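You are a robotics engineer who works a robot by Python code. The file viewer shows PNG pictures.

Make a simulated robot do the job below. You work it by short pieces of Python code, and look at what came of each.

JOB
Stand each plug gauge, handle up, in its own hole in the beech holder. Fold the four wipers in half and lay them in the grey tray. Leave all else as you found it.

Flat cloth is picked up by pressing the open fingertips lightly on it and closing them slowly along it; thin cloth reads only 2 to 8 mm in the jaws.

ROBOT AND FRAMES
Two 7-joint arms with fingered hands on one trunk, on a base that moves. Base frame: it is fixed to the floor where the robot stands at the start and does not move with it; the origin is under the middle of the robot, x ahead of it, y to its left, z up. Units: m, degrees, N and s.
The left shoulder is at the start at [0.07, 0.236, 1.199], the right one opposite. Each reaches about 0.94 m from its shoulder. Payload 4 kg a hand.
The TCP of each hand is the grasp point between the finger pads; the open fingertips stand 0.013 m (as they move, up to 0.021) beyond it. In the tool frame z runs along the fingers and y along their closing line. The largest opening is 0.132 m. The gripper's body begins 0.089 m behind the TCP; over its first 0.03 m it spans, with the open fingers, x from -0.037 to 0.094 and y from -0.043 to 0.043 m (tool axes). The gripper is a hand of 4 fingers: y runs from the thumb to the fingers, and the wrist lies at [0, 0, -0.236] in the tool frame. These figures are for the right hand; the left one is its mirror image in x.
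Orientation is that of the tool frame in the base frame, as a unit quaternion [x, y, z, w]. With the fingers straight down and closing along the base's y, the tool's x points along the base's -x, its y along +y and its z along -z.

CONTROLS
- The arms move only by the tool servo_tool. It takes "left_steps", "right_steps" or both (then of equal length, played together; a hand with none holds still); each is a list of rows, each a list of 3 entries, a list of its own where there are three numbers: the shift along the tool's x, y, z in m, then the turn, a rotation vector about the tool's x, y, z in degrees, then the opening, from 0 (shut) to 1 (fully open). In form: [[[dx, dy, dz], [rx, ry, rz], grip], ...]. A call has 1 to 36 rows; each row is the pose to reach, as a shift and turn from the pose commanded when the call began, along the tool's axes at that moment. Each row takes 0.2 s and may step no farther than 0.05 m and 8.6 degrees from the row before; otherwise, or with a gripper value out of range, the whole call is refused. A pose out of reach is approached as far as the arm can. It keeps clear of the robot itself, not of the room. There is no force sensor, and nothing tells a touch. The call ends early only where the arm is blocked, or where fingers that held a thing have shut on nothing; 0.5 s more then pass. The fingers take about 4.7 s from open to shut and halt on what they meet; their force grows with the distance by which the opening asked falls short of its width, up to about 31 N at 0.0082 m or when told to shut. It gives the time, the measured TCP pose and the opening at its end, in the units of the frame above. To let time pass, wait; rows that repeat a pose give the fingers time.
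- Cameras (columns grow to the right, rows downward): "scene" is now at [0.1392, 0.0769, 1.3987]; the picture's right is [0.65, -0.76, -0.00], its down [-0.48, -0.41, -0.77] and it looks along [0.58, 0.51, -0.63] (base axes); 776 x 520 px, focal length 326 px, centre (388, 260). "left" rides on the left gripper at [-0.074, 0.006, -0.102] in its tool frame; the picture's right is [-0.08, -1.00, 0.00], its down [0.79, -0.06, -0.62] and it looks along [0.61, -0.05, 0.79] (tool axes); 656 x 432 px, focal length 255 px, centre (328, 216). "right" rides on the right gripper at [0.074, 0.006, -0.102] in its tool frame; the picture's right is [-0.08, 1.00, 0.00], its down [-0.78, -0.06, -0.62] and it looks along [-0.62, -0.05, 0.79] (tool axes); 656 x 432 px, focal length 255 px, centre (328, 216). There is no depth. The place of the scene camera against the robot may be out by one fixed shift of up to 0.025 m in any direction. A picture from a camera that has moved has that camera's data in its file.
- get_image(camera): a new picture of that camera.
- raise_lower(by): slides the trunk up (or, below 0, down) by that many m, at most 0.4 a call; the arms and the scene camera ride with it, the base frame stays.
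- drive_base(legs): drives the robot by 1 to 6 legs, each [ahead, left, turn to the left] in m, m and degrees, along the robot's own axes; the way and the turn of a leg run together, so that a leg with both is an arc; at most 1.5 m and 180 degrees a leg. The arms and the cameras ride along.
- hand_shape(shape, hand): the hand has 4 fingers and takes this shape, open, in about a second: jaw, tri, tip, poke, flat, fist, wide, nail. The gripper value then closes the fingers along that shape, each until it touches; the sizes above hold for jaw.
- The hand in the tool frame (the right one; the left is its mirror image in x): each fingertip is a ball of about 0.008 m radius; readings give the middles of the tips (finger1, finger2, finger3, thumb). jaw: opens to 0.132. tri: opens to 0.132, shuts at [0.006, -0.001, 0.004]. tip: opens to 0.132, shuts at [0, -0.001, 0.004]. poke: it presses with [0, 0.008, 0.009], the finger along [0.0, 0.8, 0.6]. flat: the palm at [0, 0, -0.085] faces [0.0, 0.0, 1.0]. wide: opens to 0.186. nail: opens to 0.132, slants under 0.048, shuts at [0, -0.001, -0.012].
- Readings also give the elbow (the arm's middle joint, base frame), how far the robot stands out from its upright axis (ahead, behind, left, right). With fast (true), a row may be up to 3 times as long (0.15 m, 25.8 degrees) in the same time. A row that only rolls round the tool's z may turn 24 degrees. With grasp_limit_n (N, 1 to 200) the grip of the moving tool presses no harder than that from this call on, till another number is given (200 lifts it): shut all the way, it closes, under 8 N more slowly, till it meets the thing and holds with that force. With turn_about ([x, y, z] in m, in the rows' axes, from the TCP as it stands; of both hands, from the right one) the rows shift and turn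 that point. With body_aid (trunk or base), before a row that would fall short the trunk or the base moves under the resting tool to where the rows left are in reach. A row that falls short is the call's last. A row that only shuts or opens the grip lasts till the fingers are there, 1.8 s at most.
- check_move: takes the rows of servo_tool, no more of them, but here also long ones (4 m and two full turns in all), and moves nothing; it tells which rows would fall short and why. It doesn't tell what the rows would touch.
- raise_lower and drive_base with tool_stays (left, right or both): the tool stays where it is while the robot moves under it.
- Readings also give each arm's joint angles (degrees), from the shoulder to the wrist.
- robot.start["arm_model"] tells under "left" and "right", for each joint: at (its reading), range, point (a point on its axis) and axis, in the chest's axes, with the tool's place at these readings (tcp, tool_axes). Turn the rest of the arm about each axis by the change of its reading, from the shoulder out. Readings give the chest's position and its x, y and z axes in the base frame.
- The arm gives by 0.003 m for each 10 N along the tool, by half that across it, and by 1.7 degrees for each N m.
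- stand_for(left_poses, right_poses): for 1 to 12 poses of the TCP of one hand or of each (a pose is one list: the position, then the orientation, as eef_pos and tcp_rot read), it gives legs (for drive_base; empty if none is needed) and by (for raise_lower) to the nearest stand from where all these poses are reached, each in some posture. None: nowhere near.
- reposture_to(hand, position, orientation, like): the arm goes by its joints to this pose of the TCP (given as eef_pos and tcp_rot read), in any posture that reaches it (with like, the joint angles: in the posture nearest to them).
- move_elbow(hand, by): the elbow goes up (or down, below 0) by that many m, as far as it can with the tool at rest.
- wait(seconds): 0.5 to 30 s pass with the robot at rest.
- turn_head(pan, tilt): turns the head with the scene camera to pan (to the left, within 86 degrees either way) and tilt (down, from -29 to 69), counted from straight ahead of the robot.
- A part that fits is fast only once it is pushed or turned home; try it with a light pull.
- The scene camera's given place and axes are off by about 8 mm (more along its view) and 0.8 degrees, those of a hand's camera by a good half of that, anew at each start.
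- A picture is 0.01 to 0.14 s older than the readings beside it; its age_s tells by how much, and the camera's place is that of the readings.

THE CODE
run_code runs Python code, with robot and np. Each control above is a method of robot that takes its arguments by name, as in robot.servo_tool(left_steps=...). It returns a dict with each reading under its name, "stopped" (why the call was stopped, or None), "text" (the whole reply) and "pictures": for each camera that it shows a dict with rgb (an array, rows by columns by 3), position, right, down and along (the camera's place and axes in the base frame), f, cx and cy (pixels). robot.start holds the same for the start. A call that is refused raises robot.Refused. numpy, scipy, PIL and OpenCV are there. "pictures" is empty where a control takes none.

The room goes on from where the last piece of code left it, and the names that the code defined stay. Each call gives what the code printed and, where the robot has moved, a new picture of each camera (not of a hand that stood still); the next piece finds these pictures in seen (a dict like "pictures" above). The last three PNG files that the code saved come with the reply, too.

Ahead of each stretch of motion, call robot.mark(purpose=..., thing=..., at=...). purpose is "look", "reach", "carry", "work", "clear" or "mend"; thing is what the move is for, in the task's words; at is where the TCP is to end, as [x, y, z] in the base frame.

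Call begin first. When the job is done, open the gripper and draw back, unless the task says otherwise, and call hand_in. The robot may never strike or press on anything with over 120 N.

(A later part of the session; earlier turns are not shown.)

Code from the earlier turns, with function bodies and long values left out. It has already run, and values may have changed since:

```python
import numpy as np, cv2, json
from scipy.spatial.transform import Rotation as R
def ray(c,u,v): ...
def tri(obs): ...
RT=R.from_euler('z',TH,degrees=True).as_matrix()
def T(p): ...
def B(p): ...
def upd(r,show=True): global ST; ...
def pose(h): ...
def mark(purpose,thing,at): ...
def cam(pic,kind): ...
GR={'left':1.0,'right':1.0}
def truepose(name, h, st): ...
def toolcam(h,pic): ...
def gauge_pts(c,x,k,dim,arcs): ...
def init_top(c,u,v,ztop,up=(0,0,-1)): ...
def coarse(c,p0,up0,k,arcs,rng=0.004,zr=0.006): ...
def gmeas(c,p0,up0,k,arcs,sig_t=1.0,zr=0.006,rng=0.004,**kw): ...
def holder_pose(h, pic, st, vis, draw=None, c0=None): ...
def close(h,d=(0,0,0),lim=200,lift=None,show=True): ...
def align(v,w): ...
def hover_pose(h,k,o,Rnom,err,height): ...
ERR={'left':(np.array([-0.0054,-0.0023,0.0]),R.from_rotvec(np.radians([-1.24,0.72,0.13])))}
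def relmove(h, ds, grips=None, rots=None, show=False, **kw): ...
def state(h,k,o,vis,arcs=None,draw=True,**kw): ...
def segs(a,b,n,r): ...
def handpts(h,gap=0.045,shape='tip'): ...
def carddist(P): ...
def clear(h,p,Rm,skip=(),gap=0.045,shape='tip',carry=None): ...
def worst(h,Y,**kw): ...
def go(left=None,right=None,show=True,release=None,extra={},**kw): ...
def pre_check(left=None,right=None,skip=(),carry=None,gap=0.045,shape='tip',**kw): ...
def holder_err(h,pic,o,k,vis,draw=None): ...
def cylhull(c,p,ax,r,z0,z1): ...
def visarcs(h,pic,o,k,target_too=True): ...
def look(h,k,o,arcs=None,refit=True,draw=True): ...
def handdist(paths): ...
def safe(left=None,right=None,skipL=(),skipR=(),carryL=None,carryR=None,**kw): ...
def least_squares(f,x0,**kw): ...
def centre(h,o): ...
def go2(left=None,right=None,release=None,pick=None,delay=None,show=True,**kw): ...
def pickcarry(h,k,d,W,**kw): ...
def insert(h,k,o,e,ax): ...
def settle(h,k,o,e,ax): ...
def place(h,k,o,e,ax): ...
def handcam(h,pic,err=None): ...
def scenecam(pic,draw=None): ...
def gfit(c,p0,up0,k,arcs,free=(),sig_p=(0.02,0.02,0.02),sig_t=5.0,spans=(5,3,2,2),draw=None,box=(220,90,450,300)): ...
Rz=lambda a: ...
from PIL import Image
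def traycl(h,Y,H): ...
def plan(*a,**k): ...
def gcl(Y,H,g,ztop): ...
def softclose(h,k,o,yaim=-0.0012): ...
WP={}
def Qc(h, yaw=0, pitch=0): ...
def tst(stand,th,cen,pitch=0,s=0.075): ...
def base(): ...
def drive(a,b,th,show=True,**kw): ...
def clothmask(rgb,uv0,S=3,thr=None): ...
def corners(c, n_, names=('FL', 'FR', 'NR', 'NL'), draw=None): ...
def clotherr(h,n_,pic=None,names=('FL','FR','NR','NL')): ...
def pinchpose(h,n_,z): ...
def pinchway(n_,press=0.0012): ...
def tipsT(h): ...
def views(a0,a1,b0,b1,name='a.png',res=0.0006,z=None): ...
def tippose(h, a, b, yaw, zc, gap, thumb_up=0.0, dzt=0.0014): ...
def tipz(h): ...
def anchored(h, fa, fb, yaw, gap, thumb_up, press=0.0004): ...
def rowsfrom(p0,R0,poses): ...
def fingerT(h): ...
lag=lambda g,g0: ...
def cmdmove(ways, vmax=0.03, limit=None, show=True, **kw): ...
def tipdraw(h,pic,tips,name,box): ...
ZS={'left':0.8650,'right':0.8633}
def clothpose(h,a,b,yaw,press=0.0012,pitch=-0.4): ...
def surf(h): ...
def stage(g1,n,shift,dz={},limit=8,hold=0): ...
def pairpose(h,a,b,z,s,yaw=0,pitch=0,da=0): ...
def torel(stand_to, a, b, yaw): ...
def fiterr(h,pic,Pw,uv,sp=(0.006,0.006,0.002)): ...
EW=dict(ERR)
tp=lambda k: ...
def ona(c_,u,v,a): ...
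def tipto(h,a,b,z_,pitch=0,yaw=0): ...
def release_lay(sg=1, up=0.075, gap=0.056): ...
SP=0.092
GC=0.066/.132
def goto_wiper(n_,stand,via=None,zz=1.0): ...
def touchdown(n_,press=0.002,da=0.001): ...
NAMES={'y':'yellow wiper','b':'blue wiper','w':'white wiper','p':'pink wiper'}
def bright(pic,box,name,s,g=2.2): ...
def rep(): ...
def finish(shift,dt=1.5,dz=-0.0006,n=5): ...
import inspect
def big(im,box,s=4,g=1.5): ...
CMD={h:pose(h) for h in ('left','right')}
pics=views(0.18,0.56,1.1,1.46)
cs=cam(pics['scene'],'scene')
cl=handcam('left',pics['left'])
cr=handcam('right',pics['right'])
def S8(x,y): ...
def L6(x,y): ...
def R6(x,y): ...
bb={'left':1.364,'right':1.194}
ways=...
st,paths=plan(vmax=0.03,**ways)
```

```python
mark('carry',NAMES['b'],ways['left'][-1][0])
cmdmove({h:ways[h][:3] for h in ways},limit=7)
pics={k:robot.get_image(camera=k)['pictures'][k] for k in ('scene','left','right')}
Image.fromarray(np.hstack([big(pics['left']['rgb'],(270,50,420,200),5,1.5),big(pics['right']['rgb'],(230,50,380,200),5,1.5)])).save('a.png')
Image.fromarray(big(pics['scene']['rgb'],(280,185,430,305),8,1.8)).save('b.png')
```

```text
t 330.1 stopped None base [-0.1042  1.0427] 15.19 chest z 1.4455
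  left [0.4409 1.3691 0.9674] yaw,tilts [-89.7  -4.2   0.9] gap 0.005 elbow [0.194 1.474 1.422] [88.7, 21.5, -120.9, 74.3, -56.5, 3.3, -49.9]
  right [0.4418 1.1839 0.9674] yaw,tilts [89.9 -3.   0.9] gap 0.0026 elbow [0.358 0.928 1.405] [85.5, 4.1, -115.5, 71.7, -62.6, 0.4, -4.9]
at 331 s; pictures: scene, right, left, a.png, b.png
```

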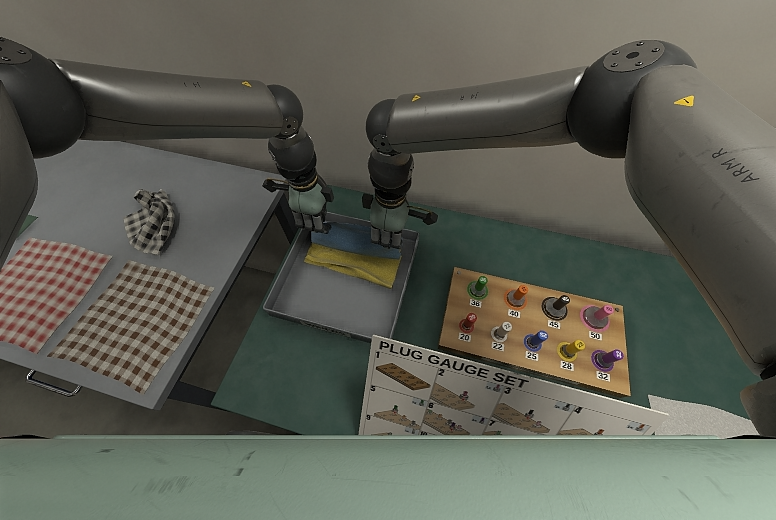

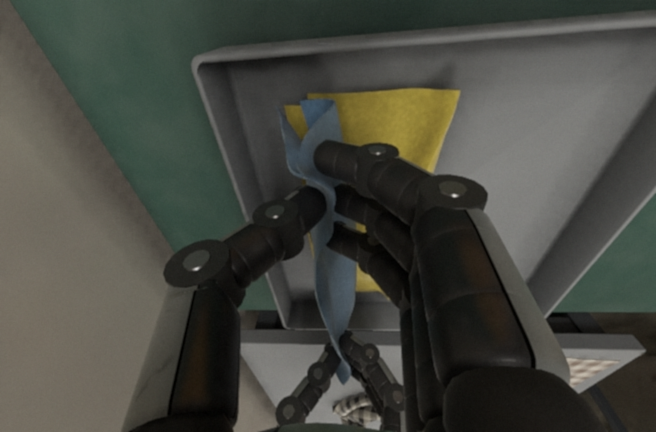

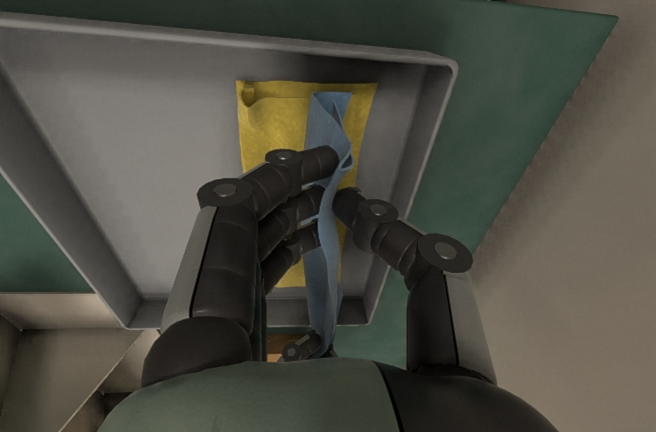

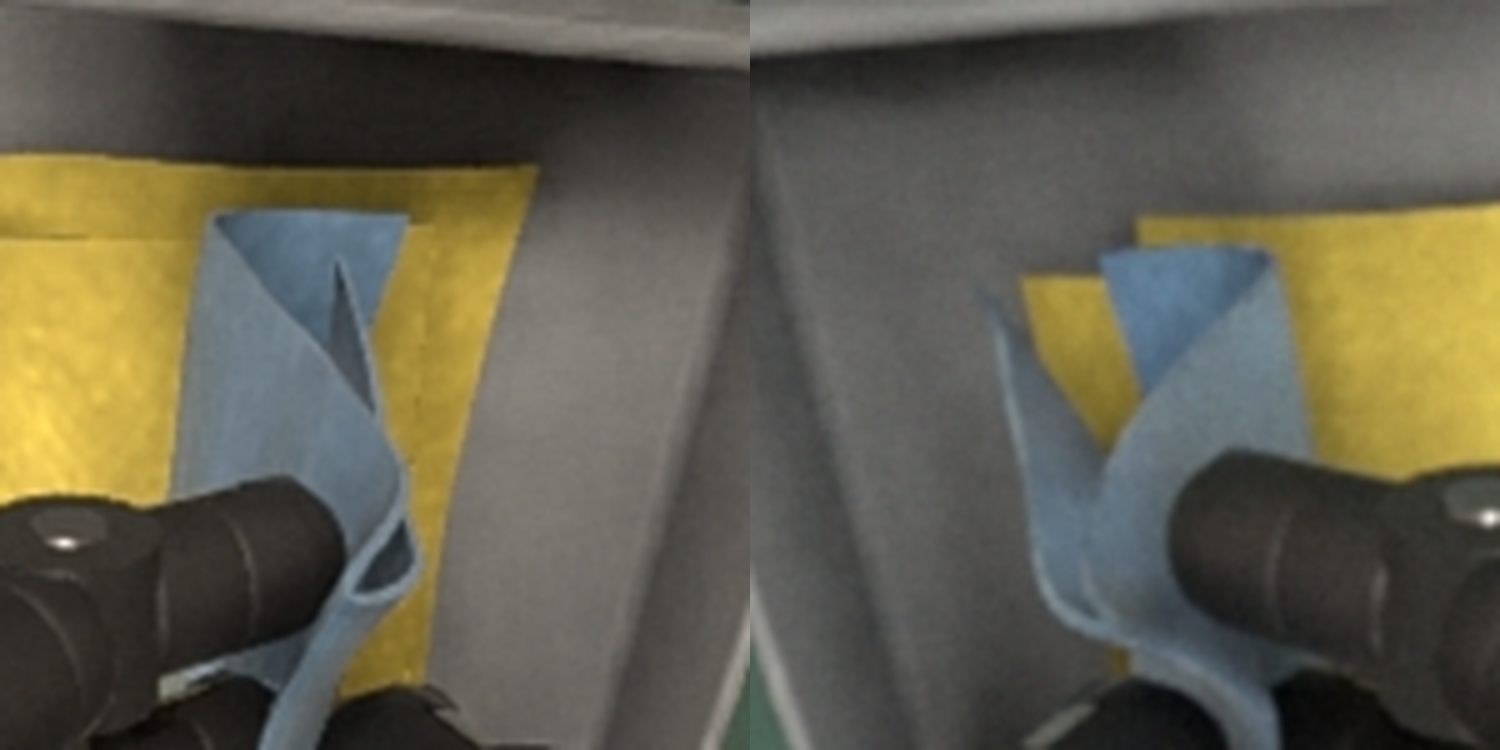

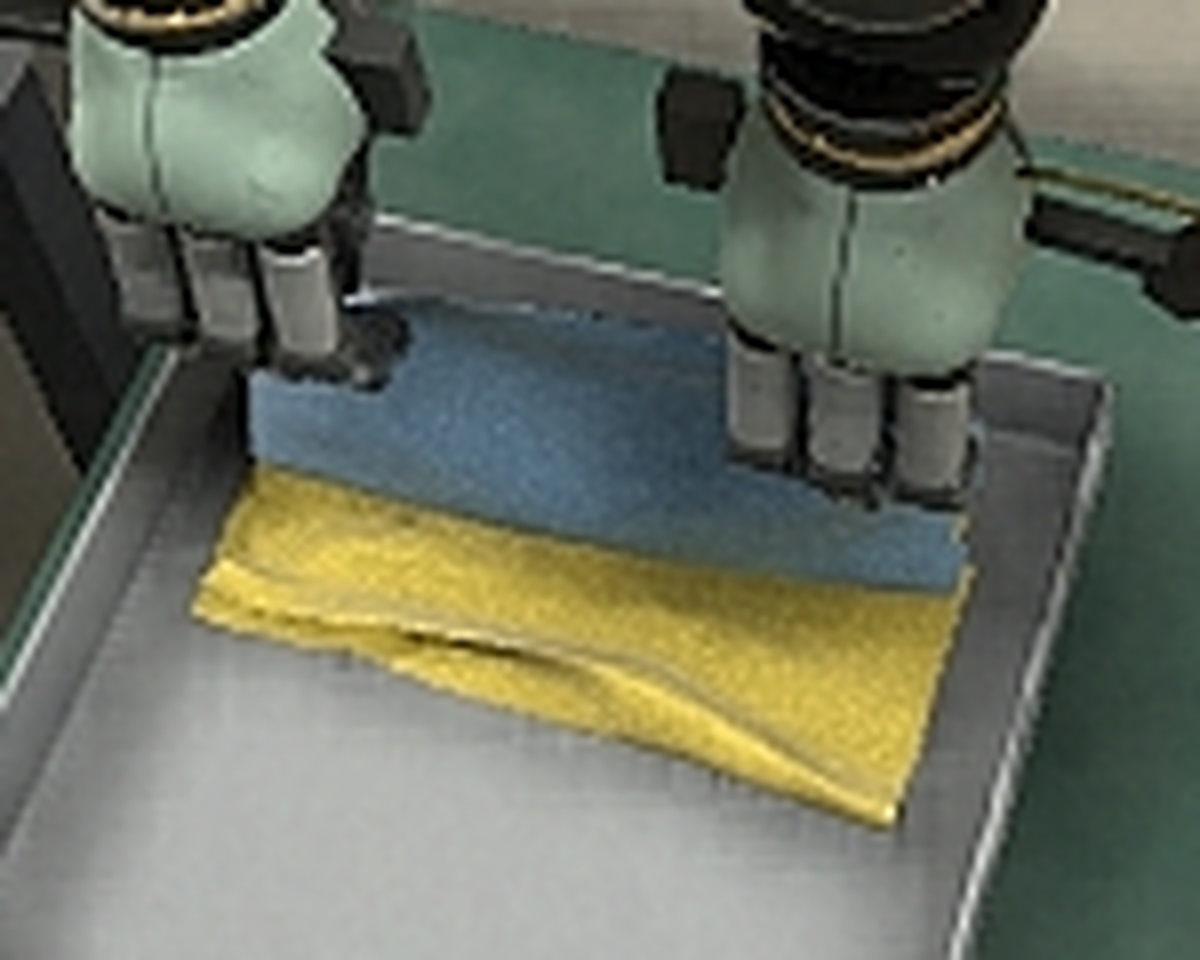

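```python
cmdmove({h:ways[h][3:] for h in ways},limit=7)
pics={k:robot.get_image(camera=k)['pictures'][k] for k in ('scene','left','right')}
Image.fromarray(np.hstack([big(pics['left']['rgb'],(250,70,450,290),4,1.5),big(pics['right']['rgb'],(200,70,400,290),4,1.5)])).save('a.png')
Image.fromarray(big(pics['scene']['rgb'],(270,200,430,320),8,1.8)).save('b.png');rep()
```

```text
t 333.2 stopped None base [-0.1042  1.0427] 15.19 chest z 1.4449
  left [0.366  1.3692 0.8938] yaw,tilts [-89.4 -28.5   1. ] gap 0.0048 elbow [0.104 1.558 1.363] [76.7, 40.6, -126.2, 101.0, -21.6, -35.5, -60.1]
  right [0.3669 1.1835 0.8934] yaw,tilts [ 89.6 -27.    0.8] gap 0.0026 elbow [0.33  0.973 1.347] [76.4, -4.6, -125.4, 85.0, -62.9, -36.9, 20.0]
left [ 0.1 -0.8  0. ] [ 0.06 -0.15  0.25] [879.5 877.3 879.4 886.8] [[-0.0232, 0.0064, 0.004], [-0.0002, 0.0095, 0.0049], [0.0236, 0.007, 0.0038], [-0.0003, -0.0071, 0.0008]]
right [ 0.  -1.   0.2] [0.01 0.09 0.  ] [879.9 877.  881.1 886.2] [[0.0235, 0.005, 0.0039], [0.0001, 0.0096, 0.0048], [-0.0224, 0.0053, 0.0024], [0.0003, -0.0086, 0.0018]]
at 333 s; pictures: scene, right, left, a.png, b.png
```

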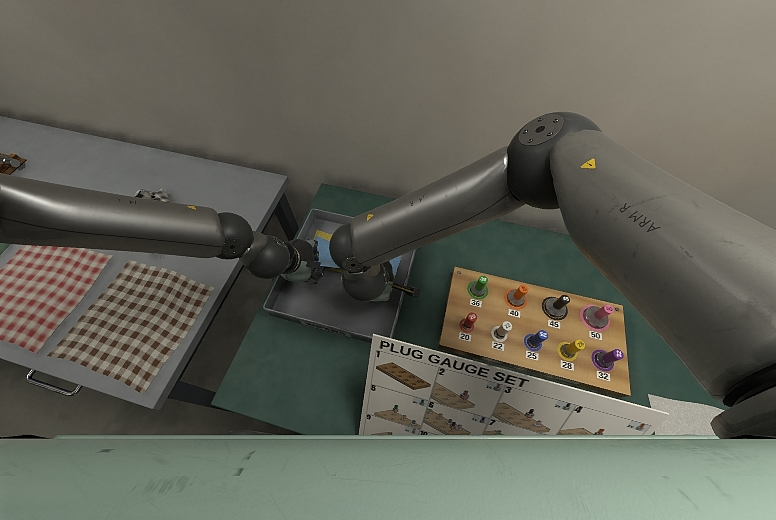

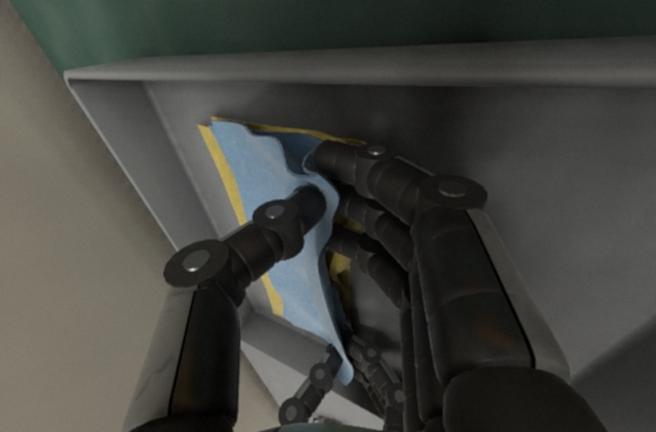

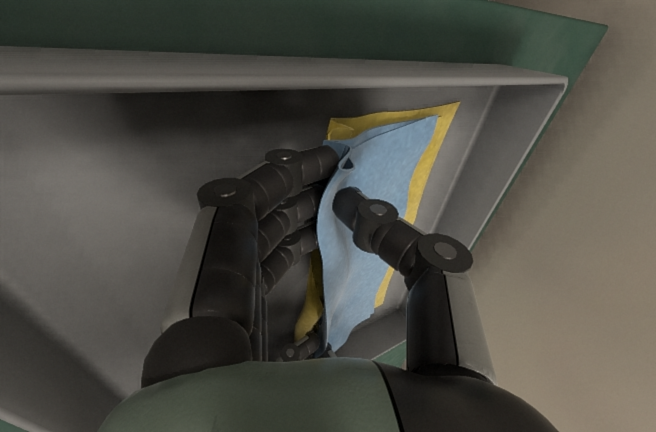

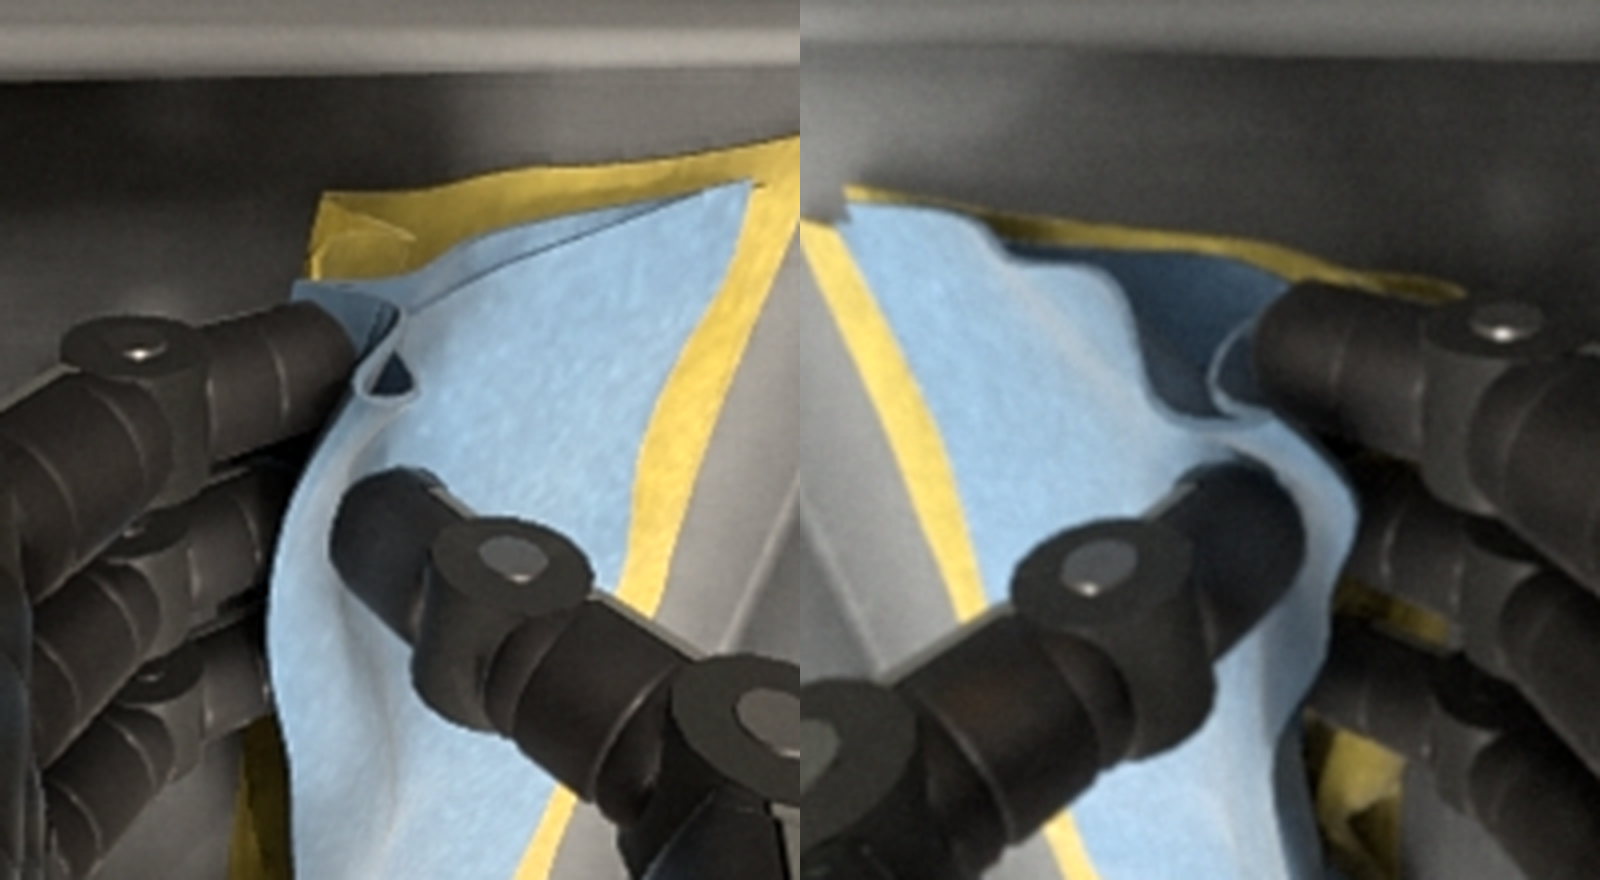

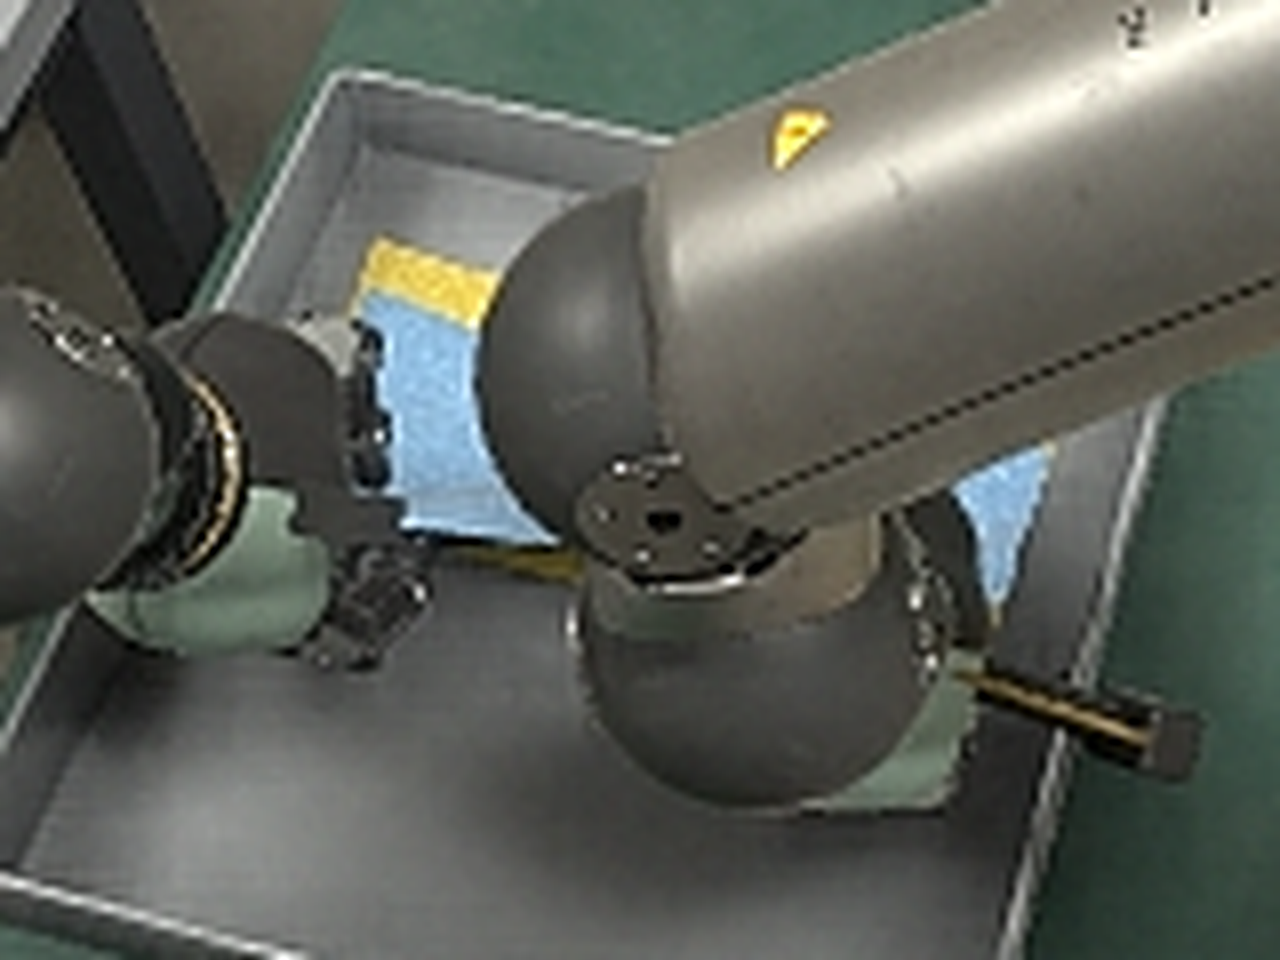

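```python
def release2(a0,bb,z0,p0=27,sg=1,pre={'left':0.002,'right':0.006},push=0.018,gap=0.056,zend=1.0,aend=None,pend=17):
    # sg=+1: laid toward the robot (fingers lead); -1: laid away (thumb leads)
    st={}
    for h in ('left','right'):
        a=a0-sg*pre[h];P=[(*tipto(h,a,bb[h],z0-0.001,p0),0.0)];g=gap/.132
        for i in (1,2,3): P.append((*tipto(h,a-sg*0.003*i,bb[h],z0-0.001+0.0012*i,p0),g))
        a-=sg*0.009
        for f in (0.2,0.4,0.6,0.8,1.0): P.append((*tipto(h,a-sg*(0.014+push)*f,bb[h],z0+0.0026-0.0016*f,p0+(pend-p0)*f),g))
        a-=sg*(0.014+push);ae=a if aend is None else aend
        for da,f,pf in ((0.004,0.08,0.92),(0.005,0.24,0.75),(0.003,0.46,0.5),(0,0.7,0.25),(0,0.9,0.08),(0,1.0,0)):
            P.append((*tipto(h,a-sg*da+(ae-a)*f*f,bb[h],z0+0.001+(zend-z0)*f,pend*pf),g))
        st[h+'_steps']=rowsfrom(*CMD[h],P);CMD[h]=P[-1][:2];GR[h]=g
    mark('clear',NAMES[CUR],CMD['left'][0])
    r=robot.servo_tool(**st);upd(r);return r
CUR='b'
release2(0.368,bb,0.888,zend=1.03,aend=0.34)
pics=views(0.18,0.56,1.1,1.46,z=0.872)
Image.fromarray(np.hstack([big(pics['left']['rgb'],(280,50,460,270),4,1.3),big(pics['right']['rgb'],(190,50,370,270),4,1.3)])).save('b.png')
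Image.fromarray(big(pics['scene']['rgb'],(270,200,430,320),8,1.8)).save('c.png')
```

```text
t 336.7 stopped None base [-0.1043  1.0427] 15.19 chest z 1.4479
  left [0.339  1.3687 1.0369] yaw,tilts [-89.4  -1.5   0.5] gap 0.0554 elbow [0.136 1.544 1.457] [94.1, 36.7, -113.6, 102.2, -68.0, -2.9, -40.3]
  right [0.3409 1.1834 1.0365] yaw,tilts [89.7 -0.2  1. ] gap 0.056 elbow [0.366 0.908 1.437] [89.8, 7.9, -107.3, 94.8, -71.7, -2.3, 12.4]
at 337 s; pictures: scene, right, left, a.png, b.png, c.png
```

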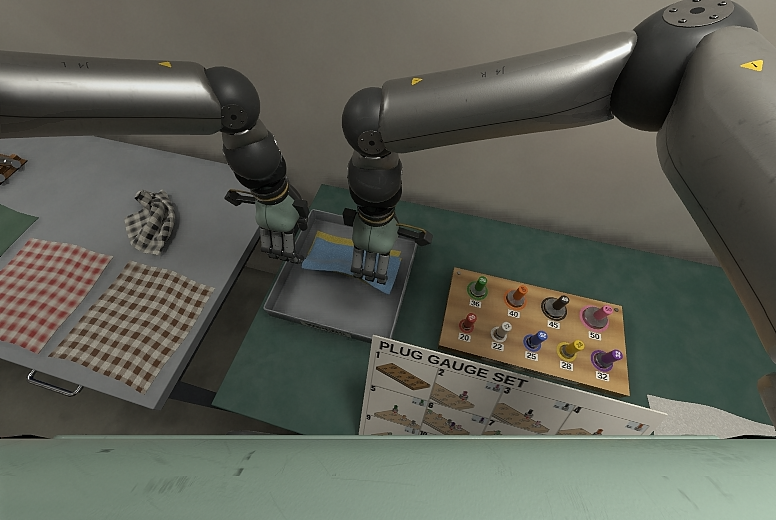

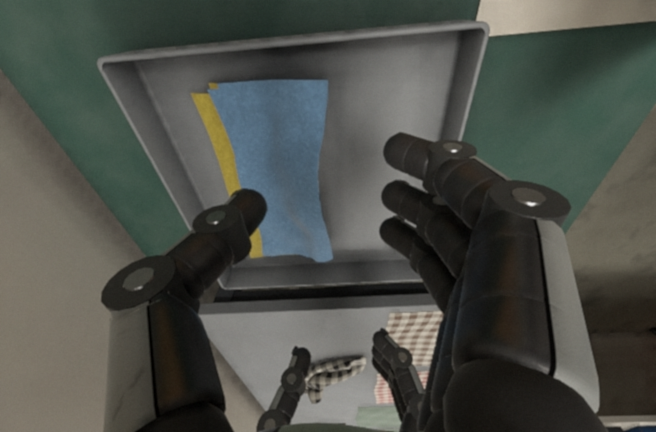

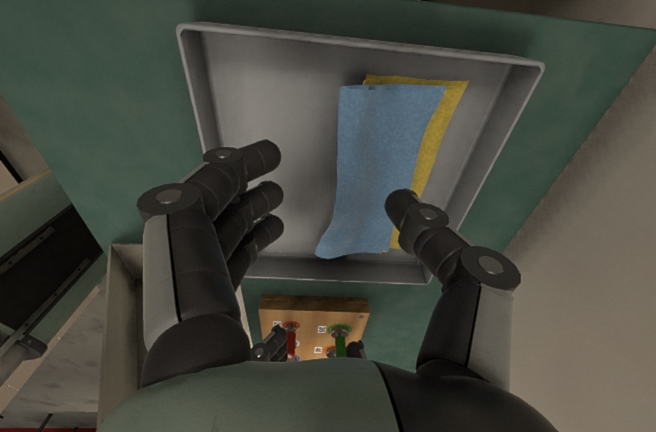

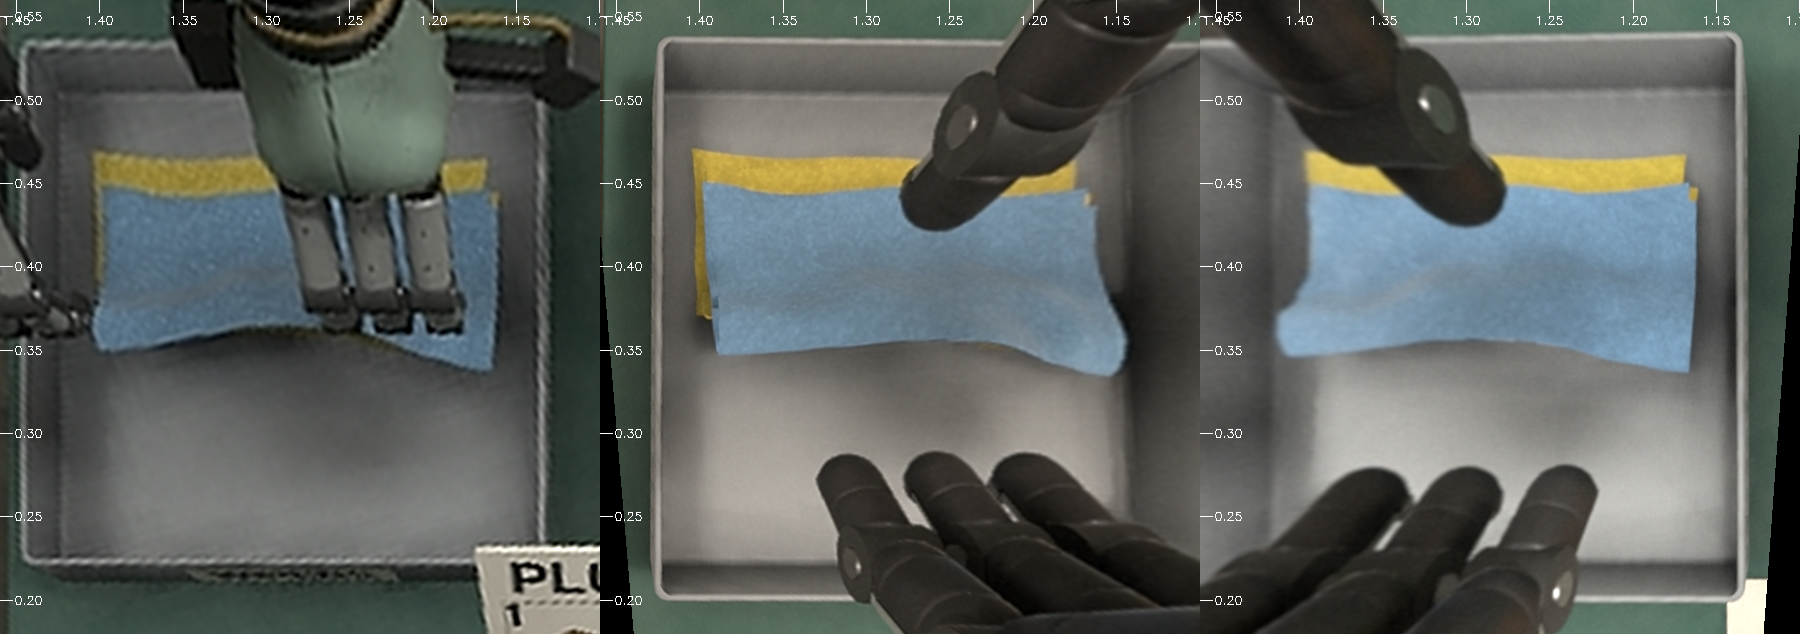

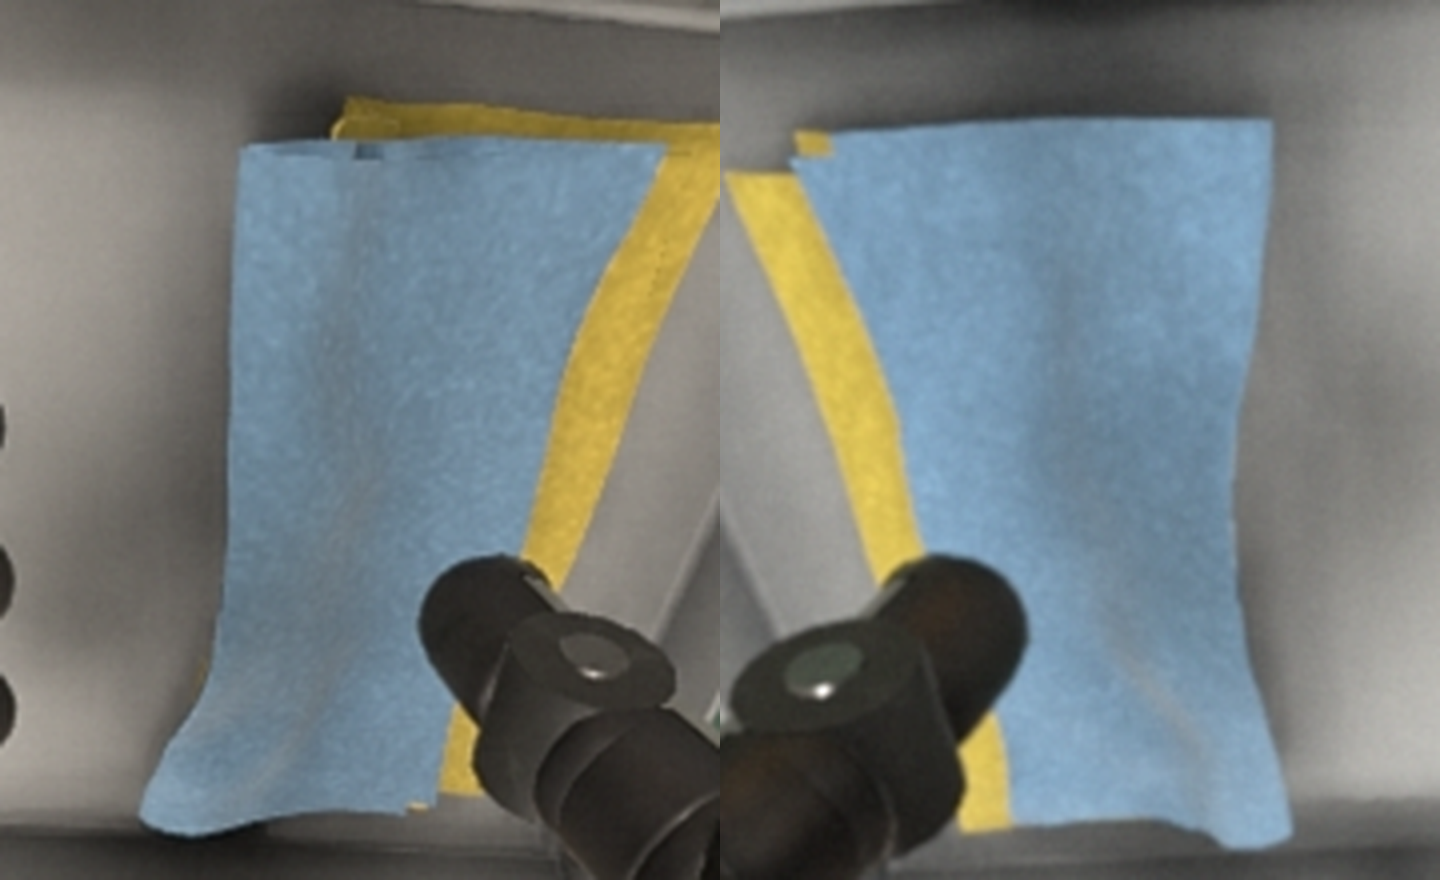

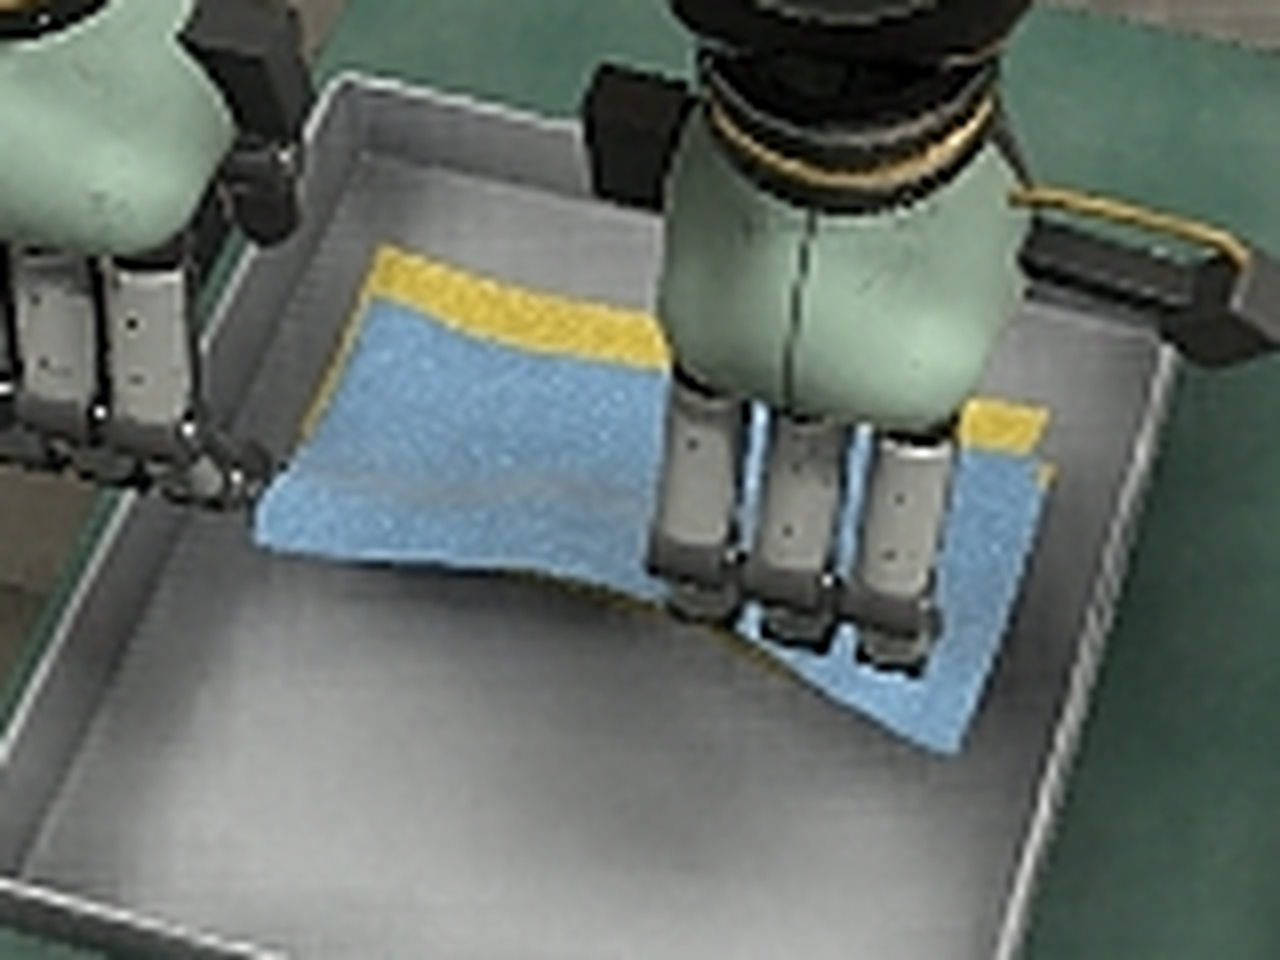

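```python
print(WP,SP,GC*.132,ZS)
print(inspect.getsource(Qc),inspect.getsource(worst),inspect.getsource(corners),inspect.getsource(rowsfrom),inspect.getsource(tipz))
def relway(stand,a,b,z,yaw,h,s=SP,pitch=0):
    a1,b1,y1=torel(stand,a,b,yaw);return pairpose(h,a1,b1,z,s,y1,pitch)
for stand in [(-0.10,0.60,0),(-0.10,0.55,0),(-0.10,0.50,0),(-0.13,0.5,0),(-0.15,0.5,0),(-0.1,0.55,-8)]:
    w={h:[(*relway(stand,0.30,0.47,1.02,0,h),GC),(*relway(stand,0.15,0.462,0.96,1,h),GC),(*relway(stand,0.135,0.462,0.877,1,h),GC),(*relway(stand,0.08,0.462,0.877,1,h),GC),(*relway(stand,0.12,0.462,0.94,1,h),GC),(*relway(stand,0.2,0.462,1.0,1,h),GC)] for h in ('left','right')}
    st,paths=plan(vmax=0.045,**w)
    print(stand,len(st['left_steps']),'|'.join(l for l in robot.check_move(**st)['text'].split('\n') if 'fingertips' not in l)[:500])
```

```text
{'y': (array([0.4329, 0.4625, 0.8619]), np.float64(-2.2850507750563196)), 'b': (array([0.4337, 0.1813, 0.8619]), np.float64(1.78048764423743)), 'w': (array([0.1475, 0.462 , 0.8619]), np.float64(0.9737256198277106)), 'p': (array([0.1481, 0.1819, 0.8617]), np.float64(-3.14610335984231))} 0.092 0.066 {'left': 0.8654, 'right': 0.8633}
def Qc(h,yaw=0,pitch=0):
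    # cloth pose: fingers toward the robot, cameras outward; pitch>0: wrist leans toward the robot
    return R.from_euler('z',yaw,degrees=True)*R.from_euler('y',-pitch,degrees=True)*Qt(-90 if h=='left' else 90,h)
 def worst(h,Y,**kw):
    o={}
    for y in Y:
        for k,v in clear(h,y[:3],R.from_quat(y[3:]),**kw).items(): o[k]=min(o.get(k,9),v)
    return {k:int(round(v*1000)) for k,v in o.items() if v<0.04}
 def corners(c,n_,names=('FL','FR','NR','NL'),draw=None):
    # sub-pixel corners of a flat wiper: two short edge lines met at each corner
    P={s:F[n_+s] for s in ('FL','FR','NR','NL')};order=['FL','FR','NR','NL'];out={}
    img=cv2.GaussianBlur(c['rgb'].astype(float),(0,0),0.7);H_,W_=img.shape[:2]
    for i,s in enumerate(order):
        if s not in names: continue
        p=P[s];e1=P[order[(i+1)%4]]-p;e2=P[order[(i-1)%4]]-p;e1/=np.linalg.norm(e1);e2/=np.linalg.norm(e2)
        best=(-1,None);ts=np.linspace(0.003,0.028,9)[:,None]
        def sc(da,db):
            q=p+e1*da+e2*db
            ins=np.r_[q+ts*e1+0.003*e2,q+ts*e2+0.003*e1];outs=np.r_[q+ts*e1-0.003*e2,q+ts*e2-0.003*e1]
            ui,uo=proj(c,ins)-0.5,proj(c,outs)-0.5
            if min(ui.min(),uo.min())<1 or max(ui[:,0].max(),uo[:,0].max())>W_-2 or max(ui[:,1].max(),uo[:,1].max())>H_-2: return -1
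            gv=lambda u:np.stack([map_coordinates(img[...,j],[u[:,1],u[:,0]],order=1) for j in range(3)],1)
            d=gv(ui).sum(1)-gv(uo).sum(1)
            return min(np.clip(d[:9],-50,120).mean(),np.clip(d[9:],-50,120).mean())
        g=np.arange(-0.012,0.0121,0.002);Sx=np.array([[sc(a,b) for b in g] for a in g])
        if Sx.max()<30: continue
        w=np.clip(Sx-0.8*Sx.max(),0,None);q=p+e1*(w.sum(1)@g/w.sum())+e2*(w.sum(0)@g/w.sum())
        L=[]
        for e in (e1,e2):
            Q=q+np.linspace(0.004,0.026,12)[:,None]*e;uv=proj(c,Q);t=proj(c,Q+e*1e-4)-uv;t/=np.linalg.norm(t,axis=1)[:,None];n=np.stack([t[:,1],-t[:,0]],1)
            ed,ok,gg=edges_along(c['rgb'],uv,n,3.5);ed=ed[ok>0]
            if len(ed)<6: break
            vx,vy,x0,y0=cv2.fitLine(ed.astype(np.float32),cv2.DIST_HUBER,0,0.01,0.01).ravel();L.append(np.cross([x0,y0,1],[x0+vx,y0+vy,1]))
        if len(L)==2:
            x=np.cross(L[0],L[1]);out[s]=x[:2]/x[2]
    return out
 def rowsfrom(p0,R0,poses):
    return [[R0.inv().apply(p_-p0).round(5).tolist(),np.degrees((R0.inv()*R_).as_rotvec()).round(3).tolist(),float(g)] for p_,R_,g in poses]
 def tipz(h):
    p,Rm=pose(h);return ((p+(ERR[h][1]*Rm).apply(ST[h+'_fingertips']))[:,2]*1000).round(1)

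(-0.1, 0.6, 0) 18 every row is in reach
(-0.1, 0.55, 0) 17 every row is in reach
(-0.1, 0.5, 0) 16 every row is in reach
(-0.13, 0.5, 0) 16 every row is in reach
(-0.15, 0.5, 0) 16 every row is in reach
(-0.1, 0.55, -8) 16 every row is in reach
at 337 s; pictures: scene
```

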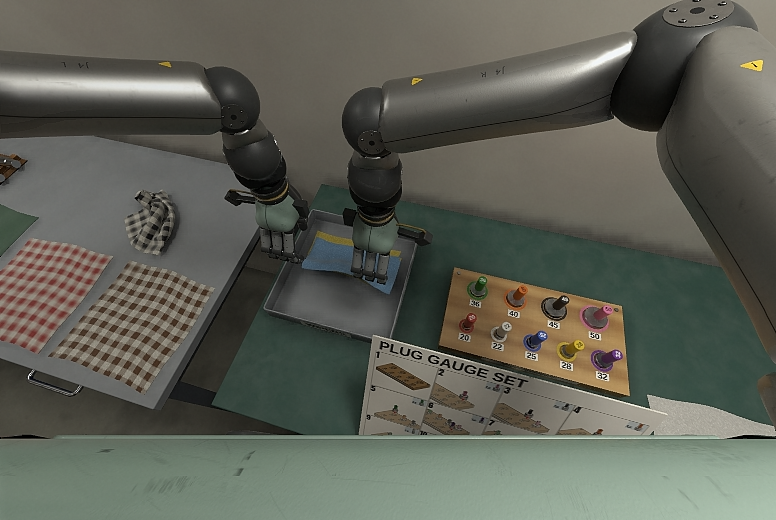

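```python
print(T([0,0,0]),np.degrees(np.arctan2(*(np.array([1,0,0])@RT)[[1,0]])))
print({k:v for k,v in ST.items() if 'stand' in k or 'out' in k or 'base' in k})
print([k for k in ST.keys()])
Image.fromarray(robot.start['pictures']['scene']['rgb']).resize((1552,1040),Image.LANCZOS).save('a.png')
```

```text
[-0.4435 -0.0519  0.    ] -8.413194310990669
{"left joints allow a turn about the tool's z of": [140.0, -210.0], "right joints allow a turn about the tool's z of": [160.0, -200.0], 'stands out': [0.58, 0.29, 0.5, 0.31]}
['stopped', 'text', 'time', 'left_eef_pos', 'left_tcp_rot', 'left_finger_gap', 'left_shape', 'left_fingertips', 'left_joint angles', 'left_elbow', 'right_eef_pos', 'right_tcp_rot', 'right_finger_gap', 'right_shape', 'right_fingertips', 'right_joint angles', 'right_elbow', "left joints allow a turn about the tool's z of", "right joints allow a turn about the tool's z of", 'trunk travel left (down, up)', 'robot x, y, heading', 'stands out', 'chest position', 'chest axes', 'head pan, tilt', 'pictures']
at 337 s; pictures: a.png
```

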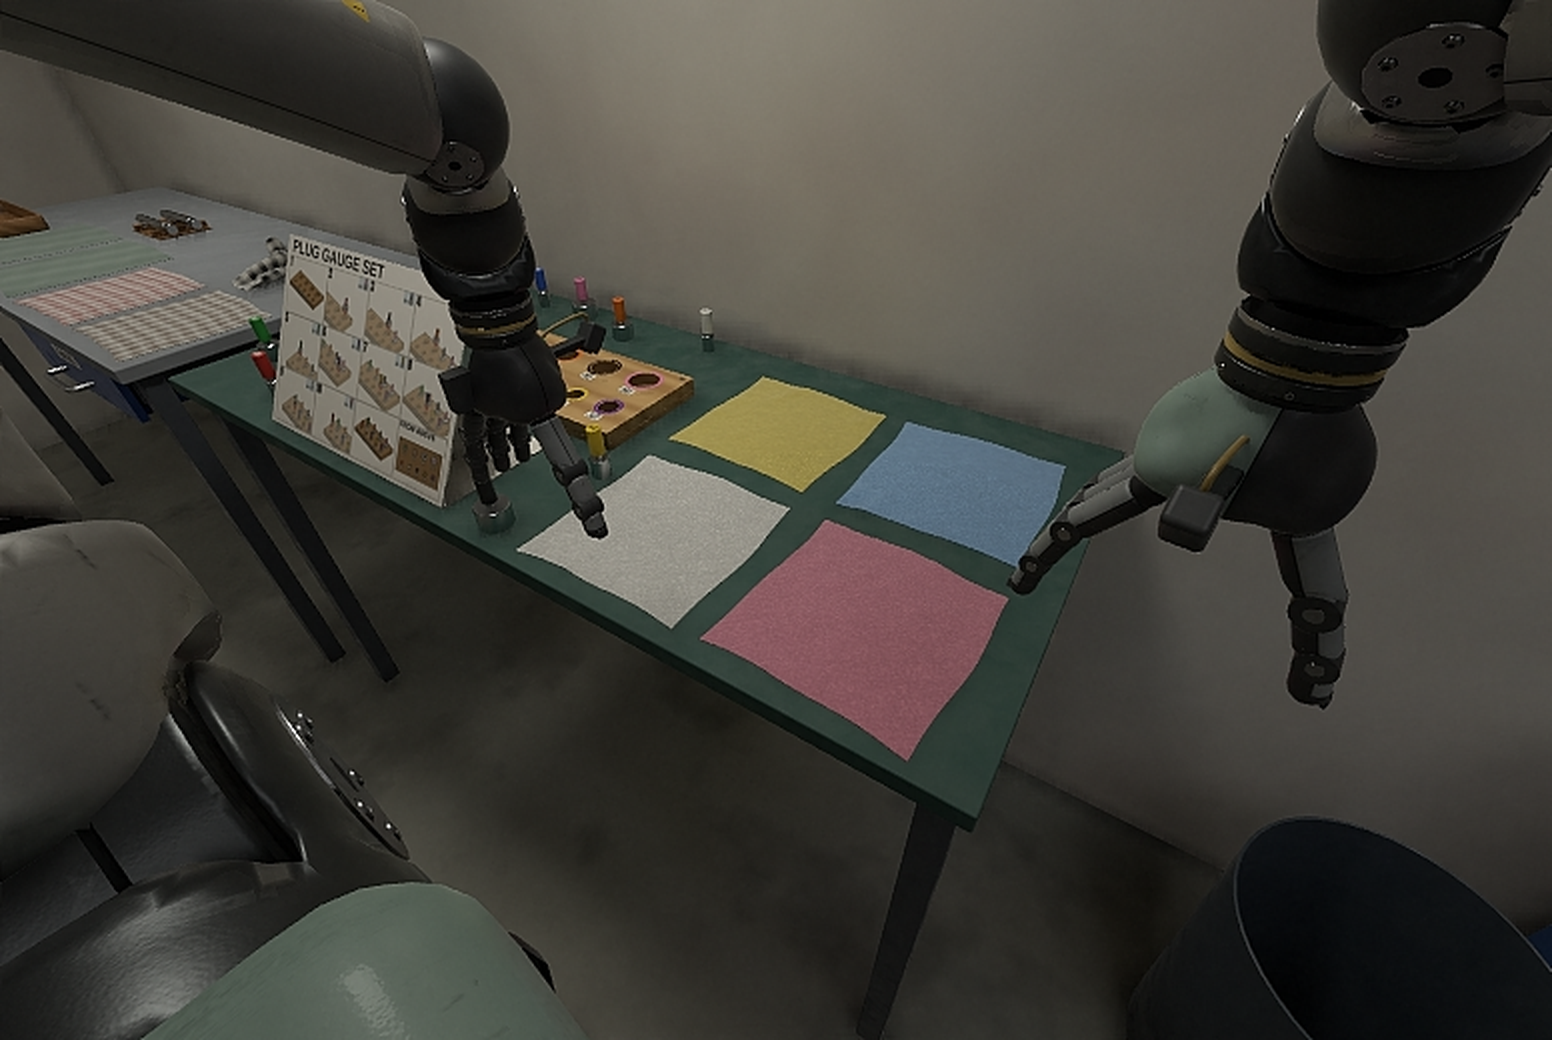

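```python
def drivecheck(stand,poses=None,gap=0.056,n=25):
    p,hd=base();d=R.from_euler('z',-hd,degrees=True).apply([stand[0]-p[0],stand[1]-p[1],0]);dt=np.radians(stand[2]-hd)
    if abs(dt)>1e-3:
        c_,s_=np.sin(dt)/dt,(1-np.cos(dt))/dt;v=np.linalg.solve([[c_,-s_],[s_,c_]],d[:2])
    else: v=d[:2]
    out={h:{} for h in ('left','right')};BP=[]
    for f in np.linspace(0,1,n):
        t=dt*f
        M=np.eye(2)*f if abs(dt)<1e-3 else np.array([[np.sin(t),-(1-np.cos(t))],[1-np.cos(t),np.sin(t)]])/dt
        q=np.r_[p[:2],0]+R.from_euler('z',hd,degrees=True).apply(np.r_[M@v,0]);Rr=R.from_euler('z',t);BP.append(q[:2])
        for h in out:
            ph,Rh=(poses or {}).get(h,pose(h))
            for k,val in clear(h,q+Rr.apply(ph-np.r_[p[:2],0]),Rr*Rh,gap=gap).items(): out[h][k]=min(out[h].get(k,9),val)
    print({h:{k:int(v*1000) for k,v in o.items() if v<0.07} for h,o in out.items()},'base a max',np.array(BP)[:,0].max().round(3))
SW=(-0.18,0.48,0)
drivecheck(SW)
mark('reach',NAMES['w'],[0.15,0.554,1.0])
```

```text
{'left': {}, 'right': {}} base a max -0.104
at 337 s; pictures: none, as the robot has not moved
```

```python
drive(*SW)
CMD={h:pose(h) for h in ('left','right')}
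ERR.update(EW)
cen,yw=WP['w']
ways={h:[(*pairpose(h,0.22,0.49,1.015,SP,-3),GC),(*pairpose(h,0.14,cen[1],0.98,SP,yw),GC)] for h in ('left','right')}
ok=safe(**ways)
if ok:
    cmdmove(ways)
    pics=views(-0.02,0.32,0.29,0.63)
```

```text
t 339.8 stopped None base [-0.1812  0.4693] -0.31 chest z 1.4478
  left [0.3375 0.6613 1.0376] yaw,tilts [-105.6   -1.5    0.6] gap 0.0554 elbow [0.191 0.886 1.457] [94.1, 36.3, -113.7, 101.8, -68.2, -2.7, -40.7]
  right [0.2883 0.4824 1.0365] yaw,tilts [74.1 -0.6  1.2] gap 0.056 elbow [0.238 0.214 1.437] [89.7, 7.9, -107.4, 94.7, -71.6, -2.3, 12.3]
rows 7 every row is in reach {'left': {}, 'right': {}} hands 93.0
t 342.4 stopped None base [-0.1791  0.4705] -0.41 chest z 1.4483
  left [0.1427 0.5587 0.9817] yaw,tilts [-89.3  -1.7   0.6] gap 0.065 elbow [0.22  0.807 1.387] [81.7, 21.9, -114.7, 125.6, -72.2, -23.9, 13.1]
  right [0.1413 0.3674 0.9829] yaw,tilts [90.6  0.3  0.3] gap 0.065 elbow [0.214 0.115 1.403] [84.5, 24.5, -117.6, 126.3, -67.7, -21.2, 7.8]
at 342 s; pictures: scene, right, left, a.png
```

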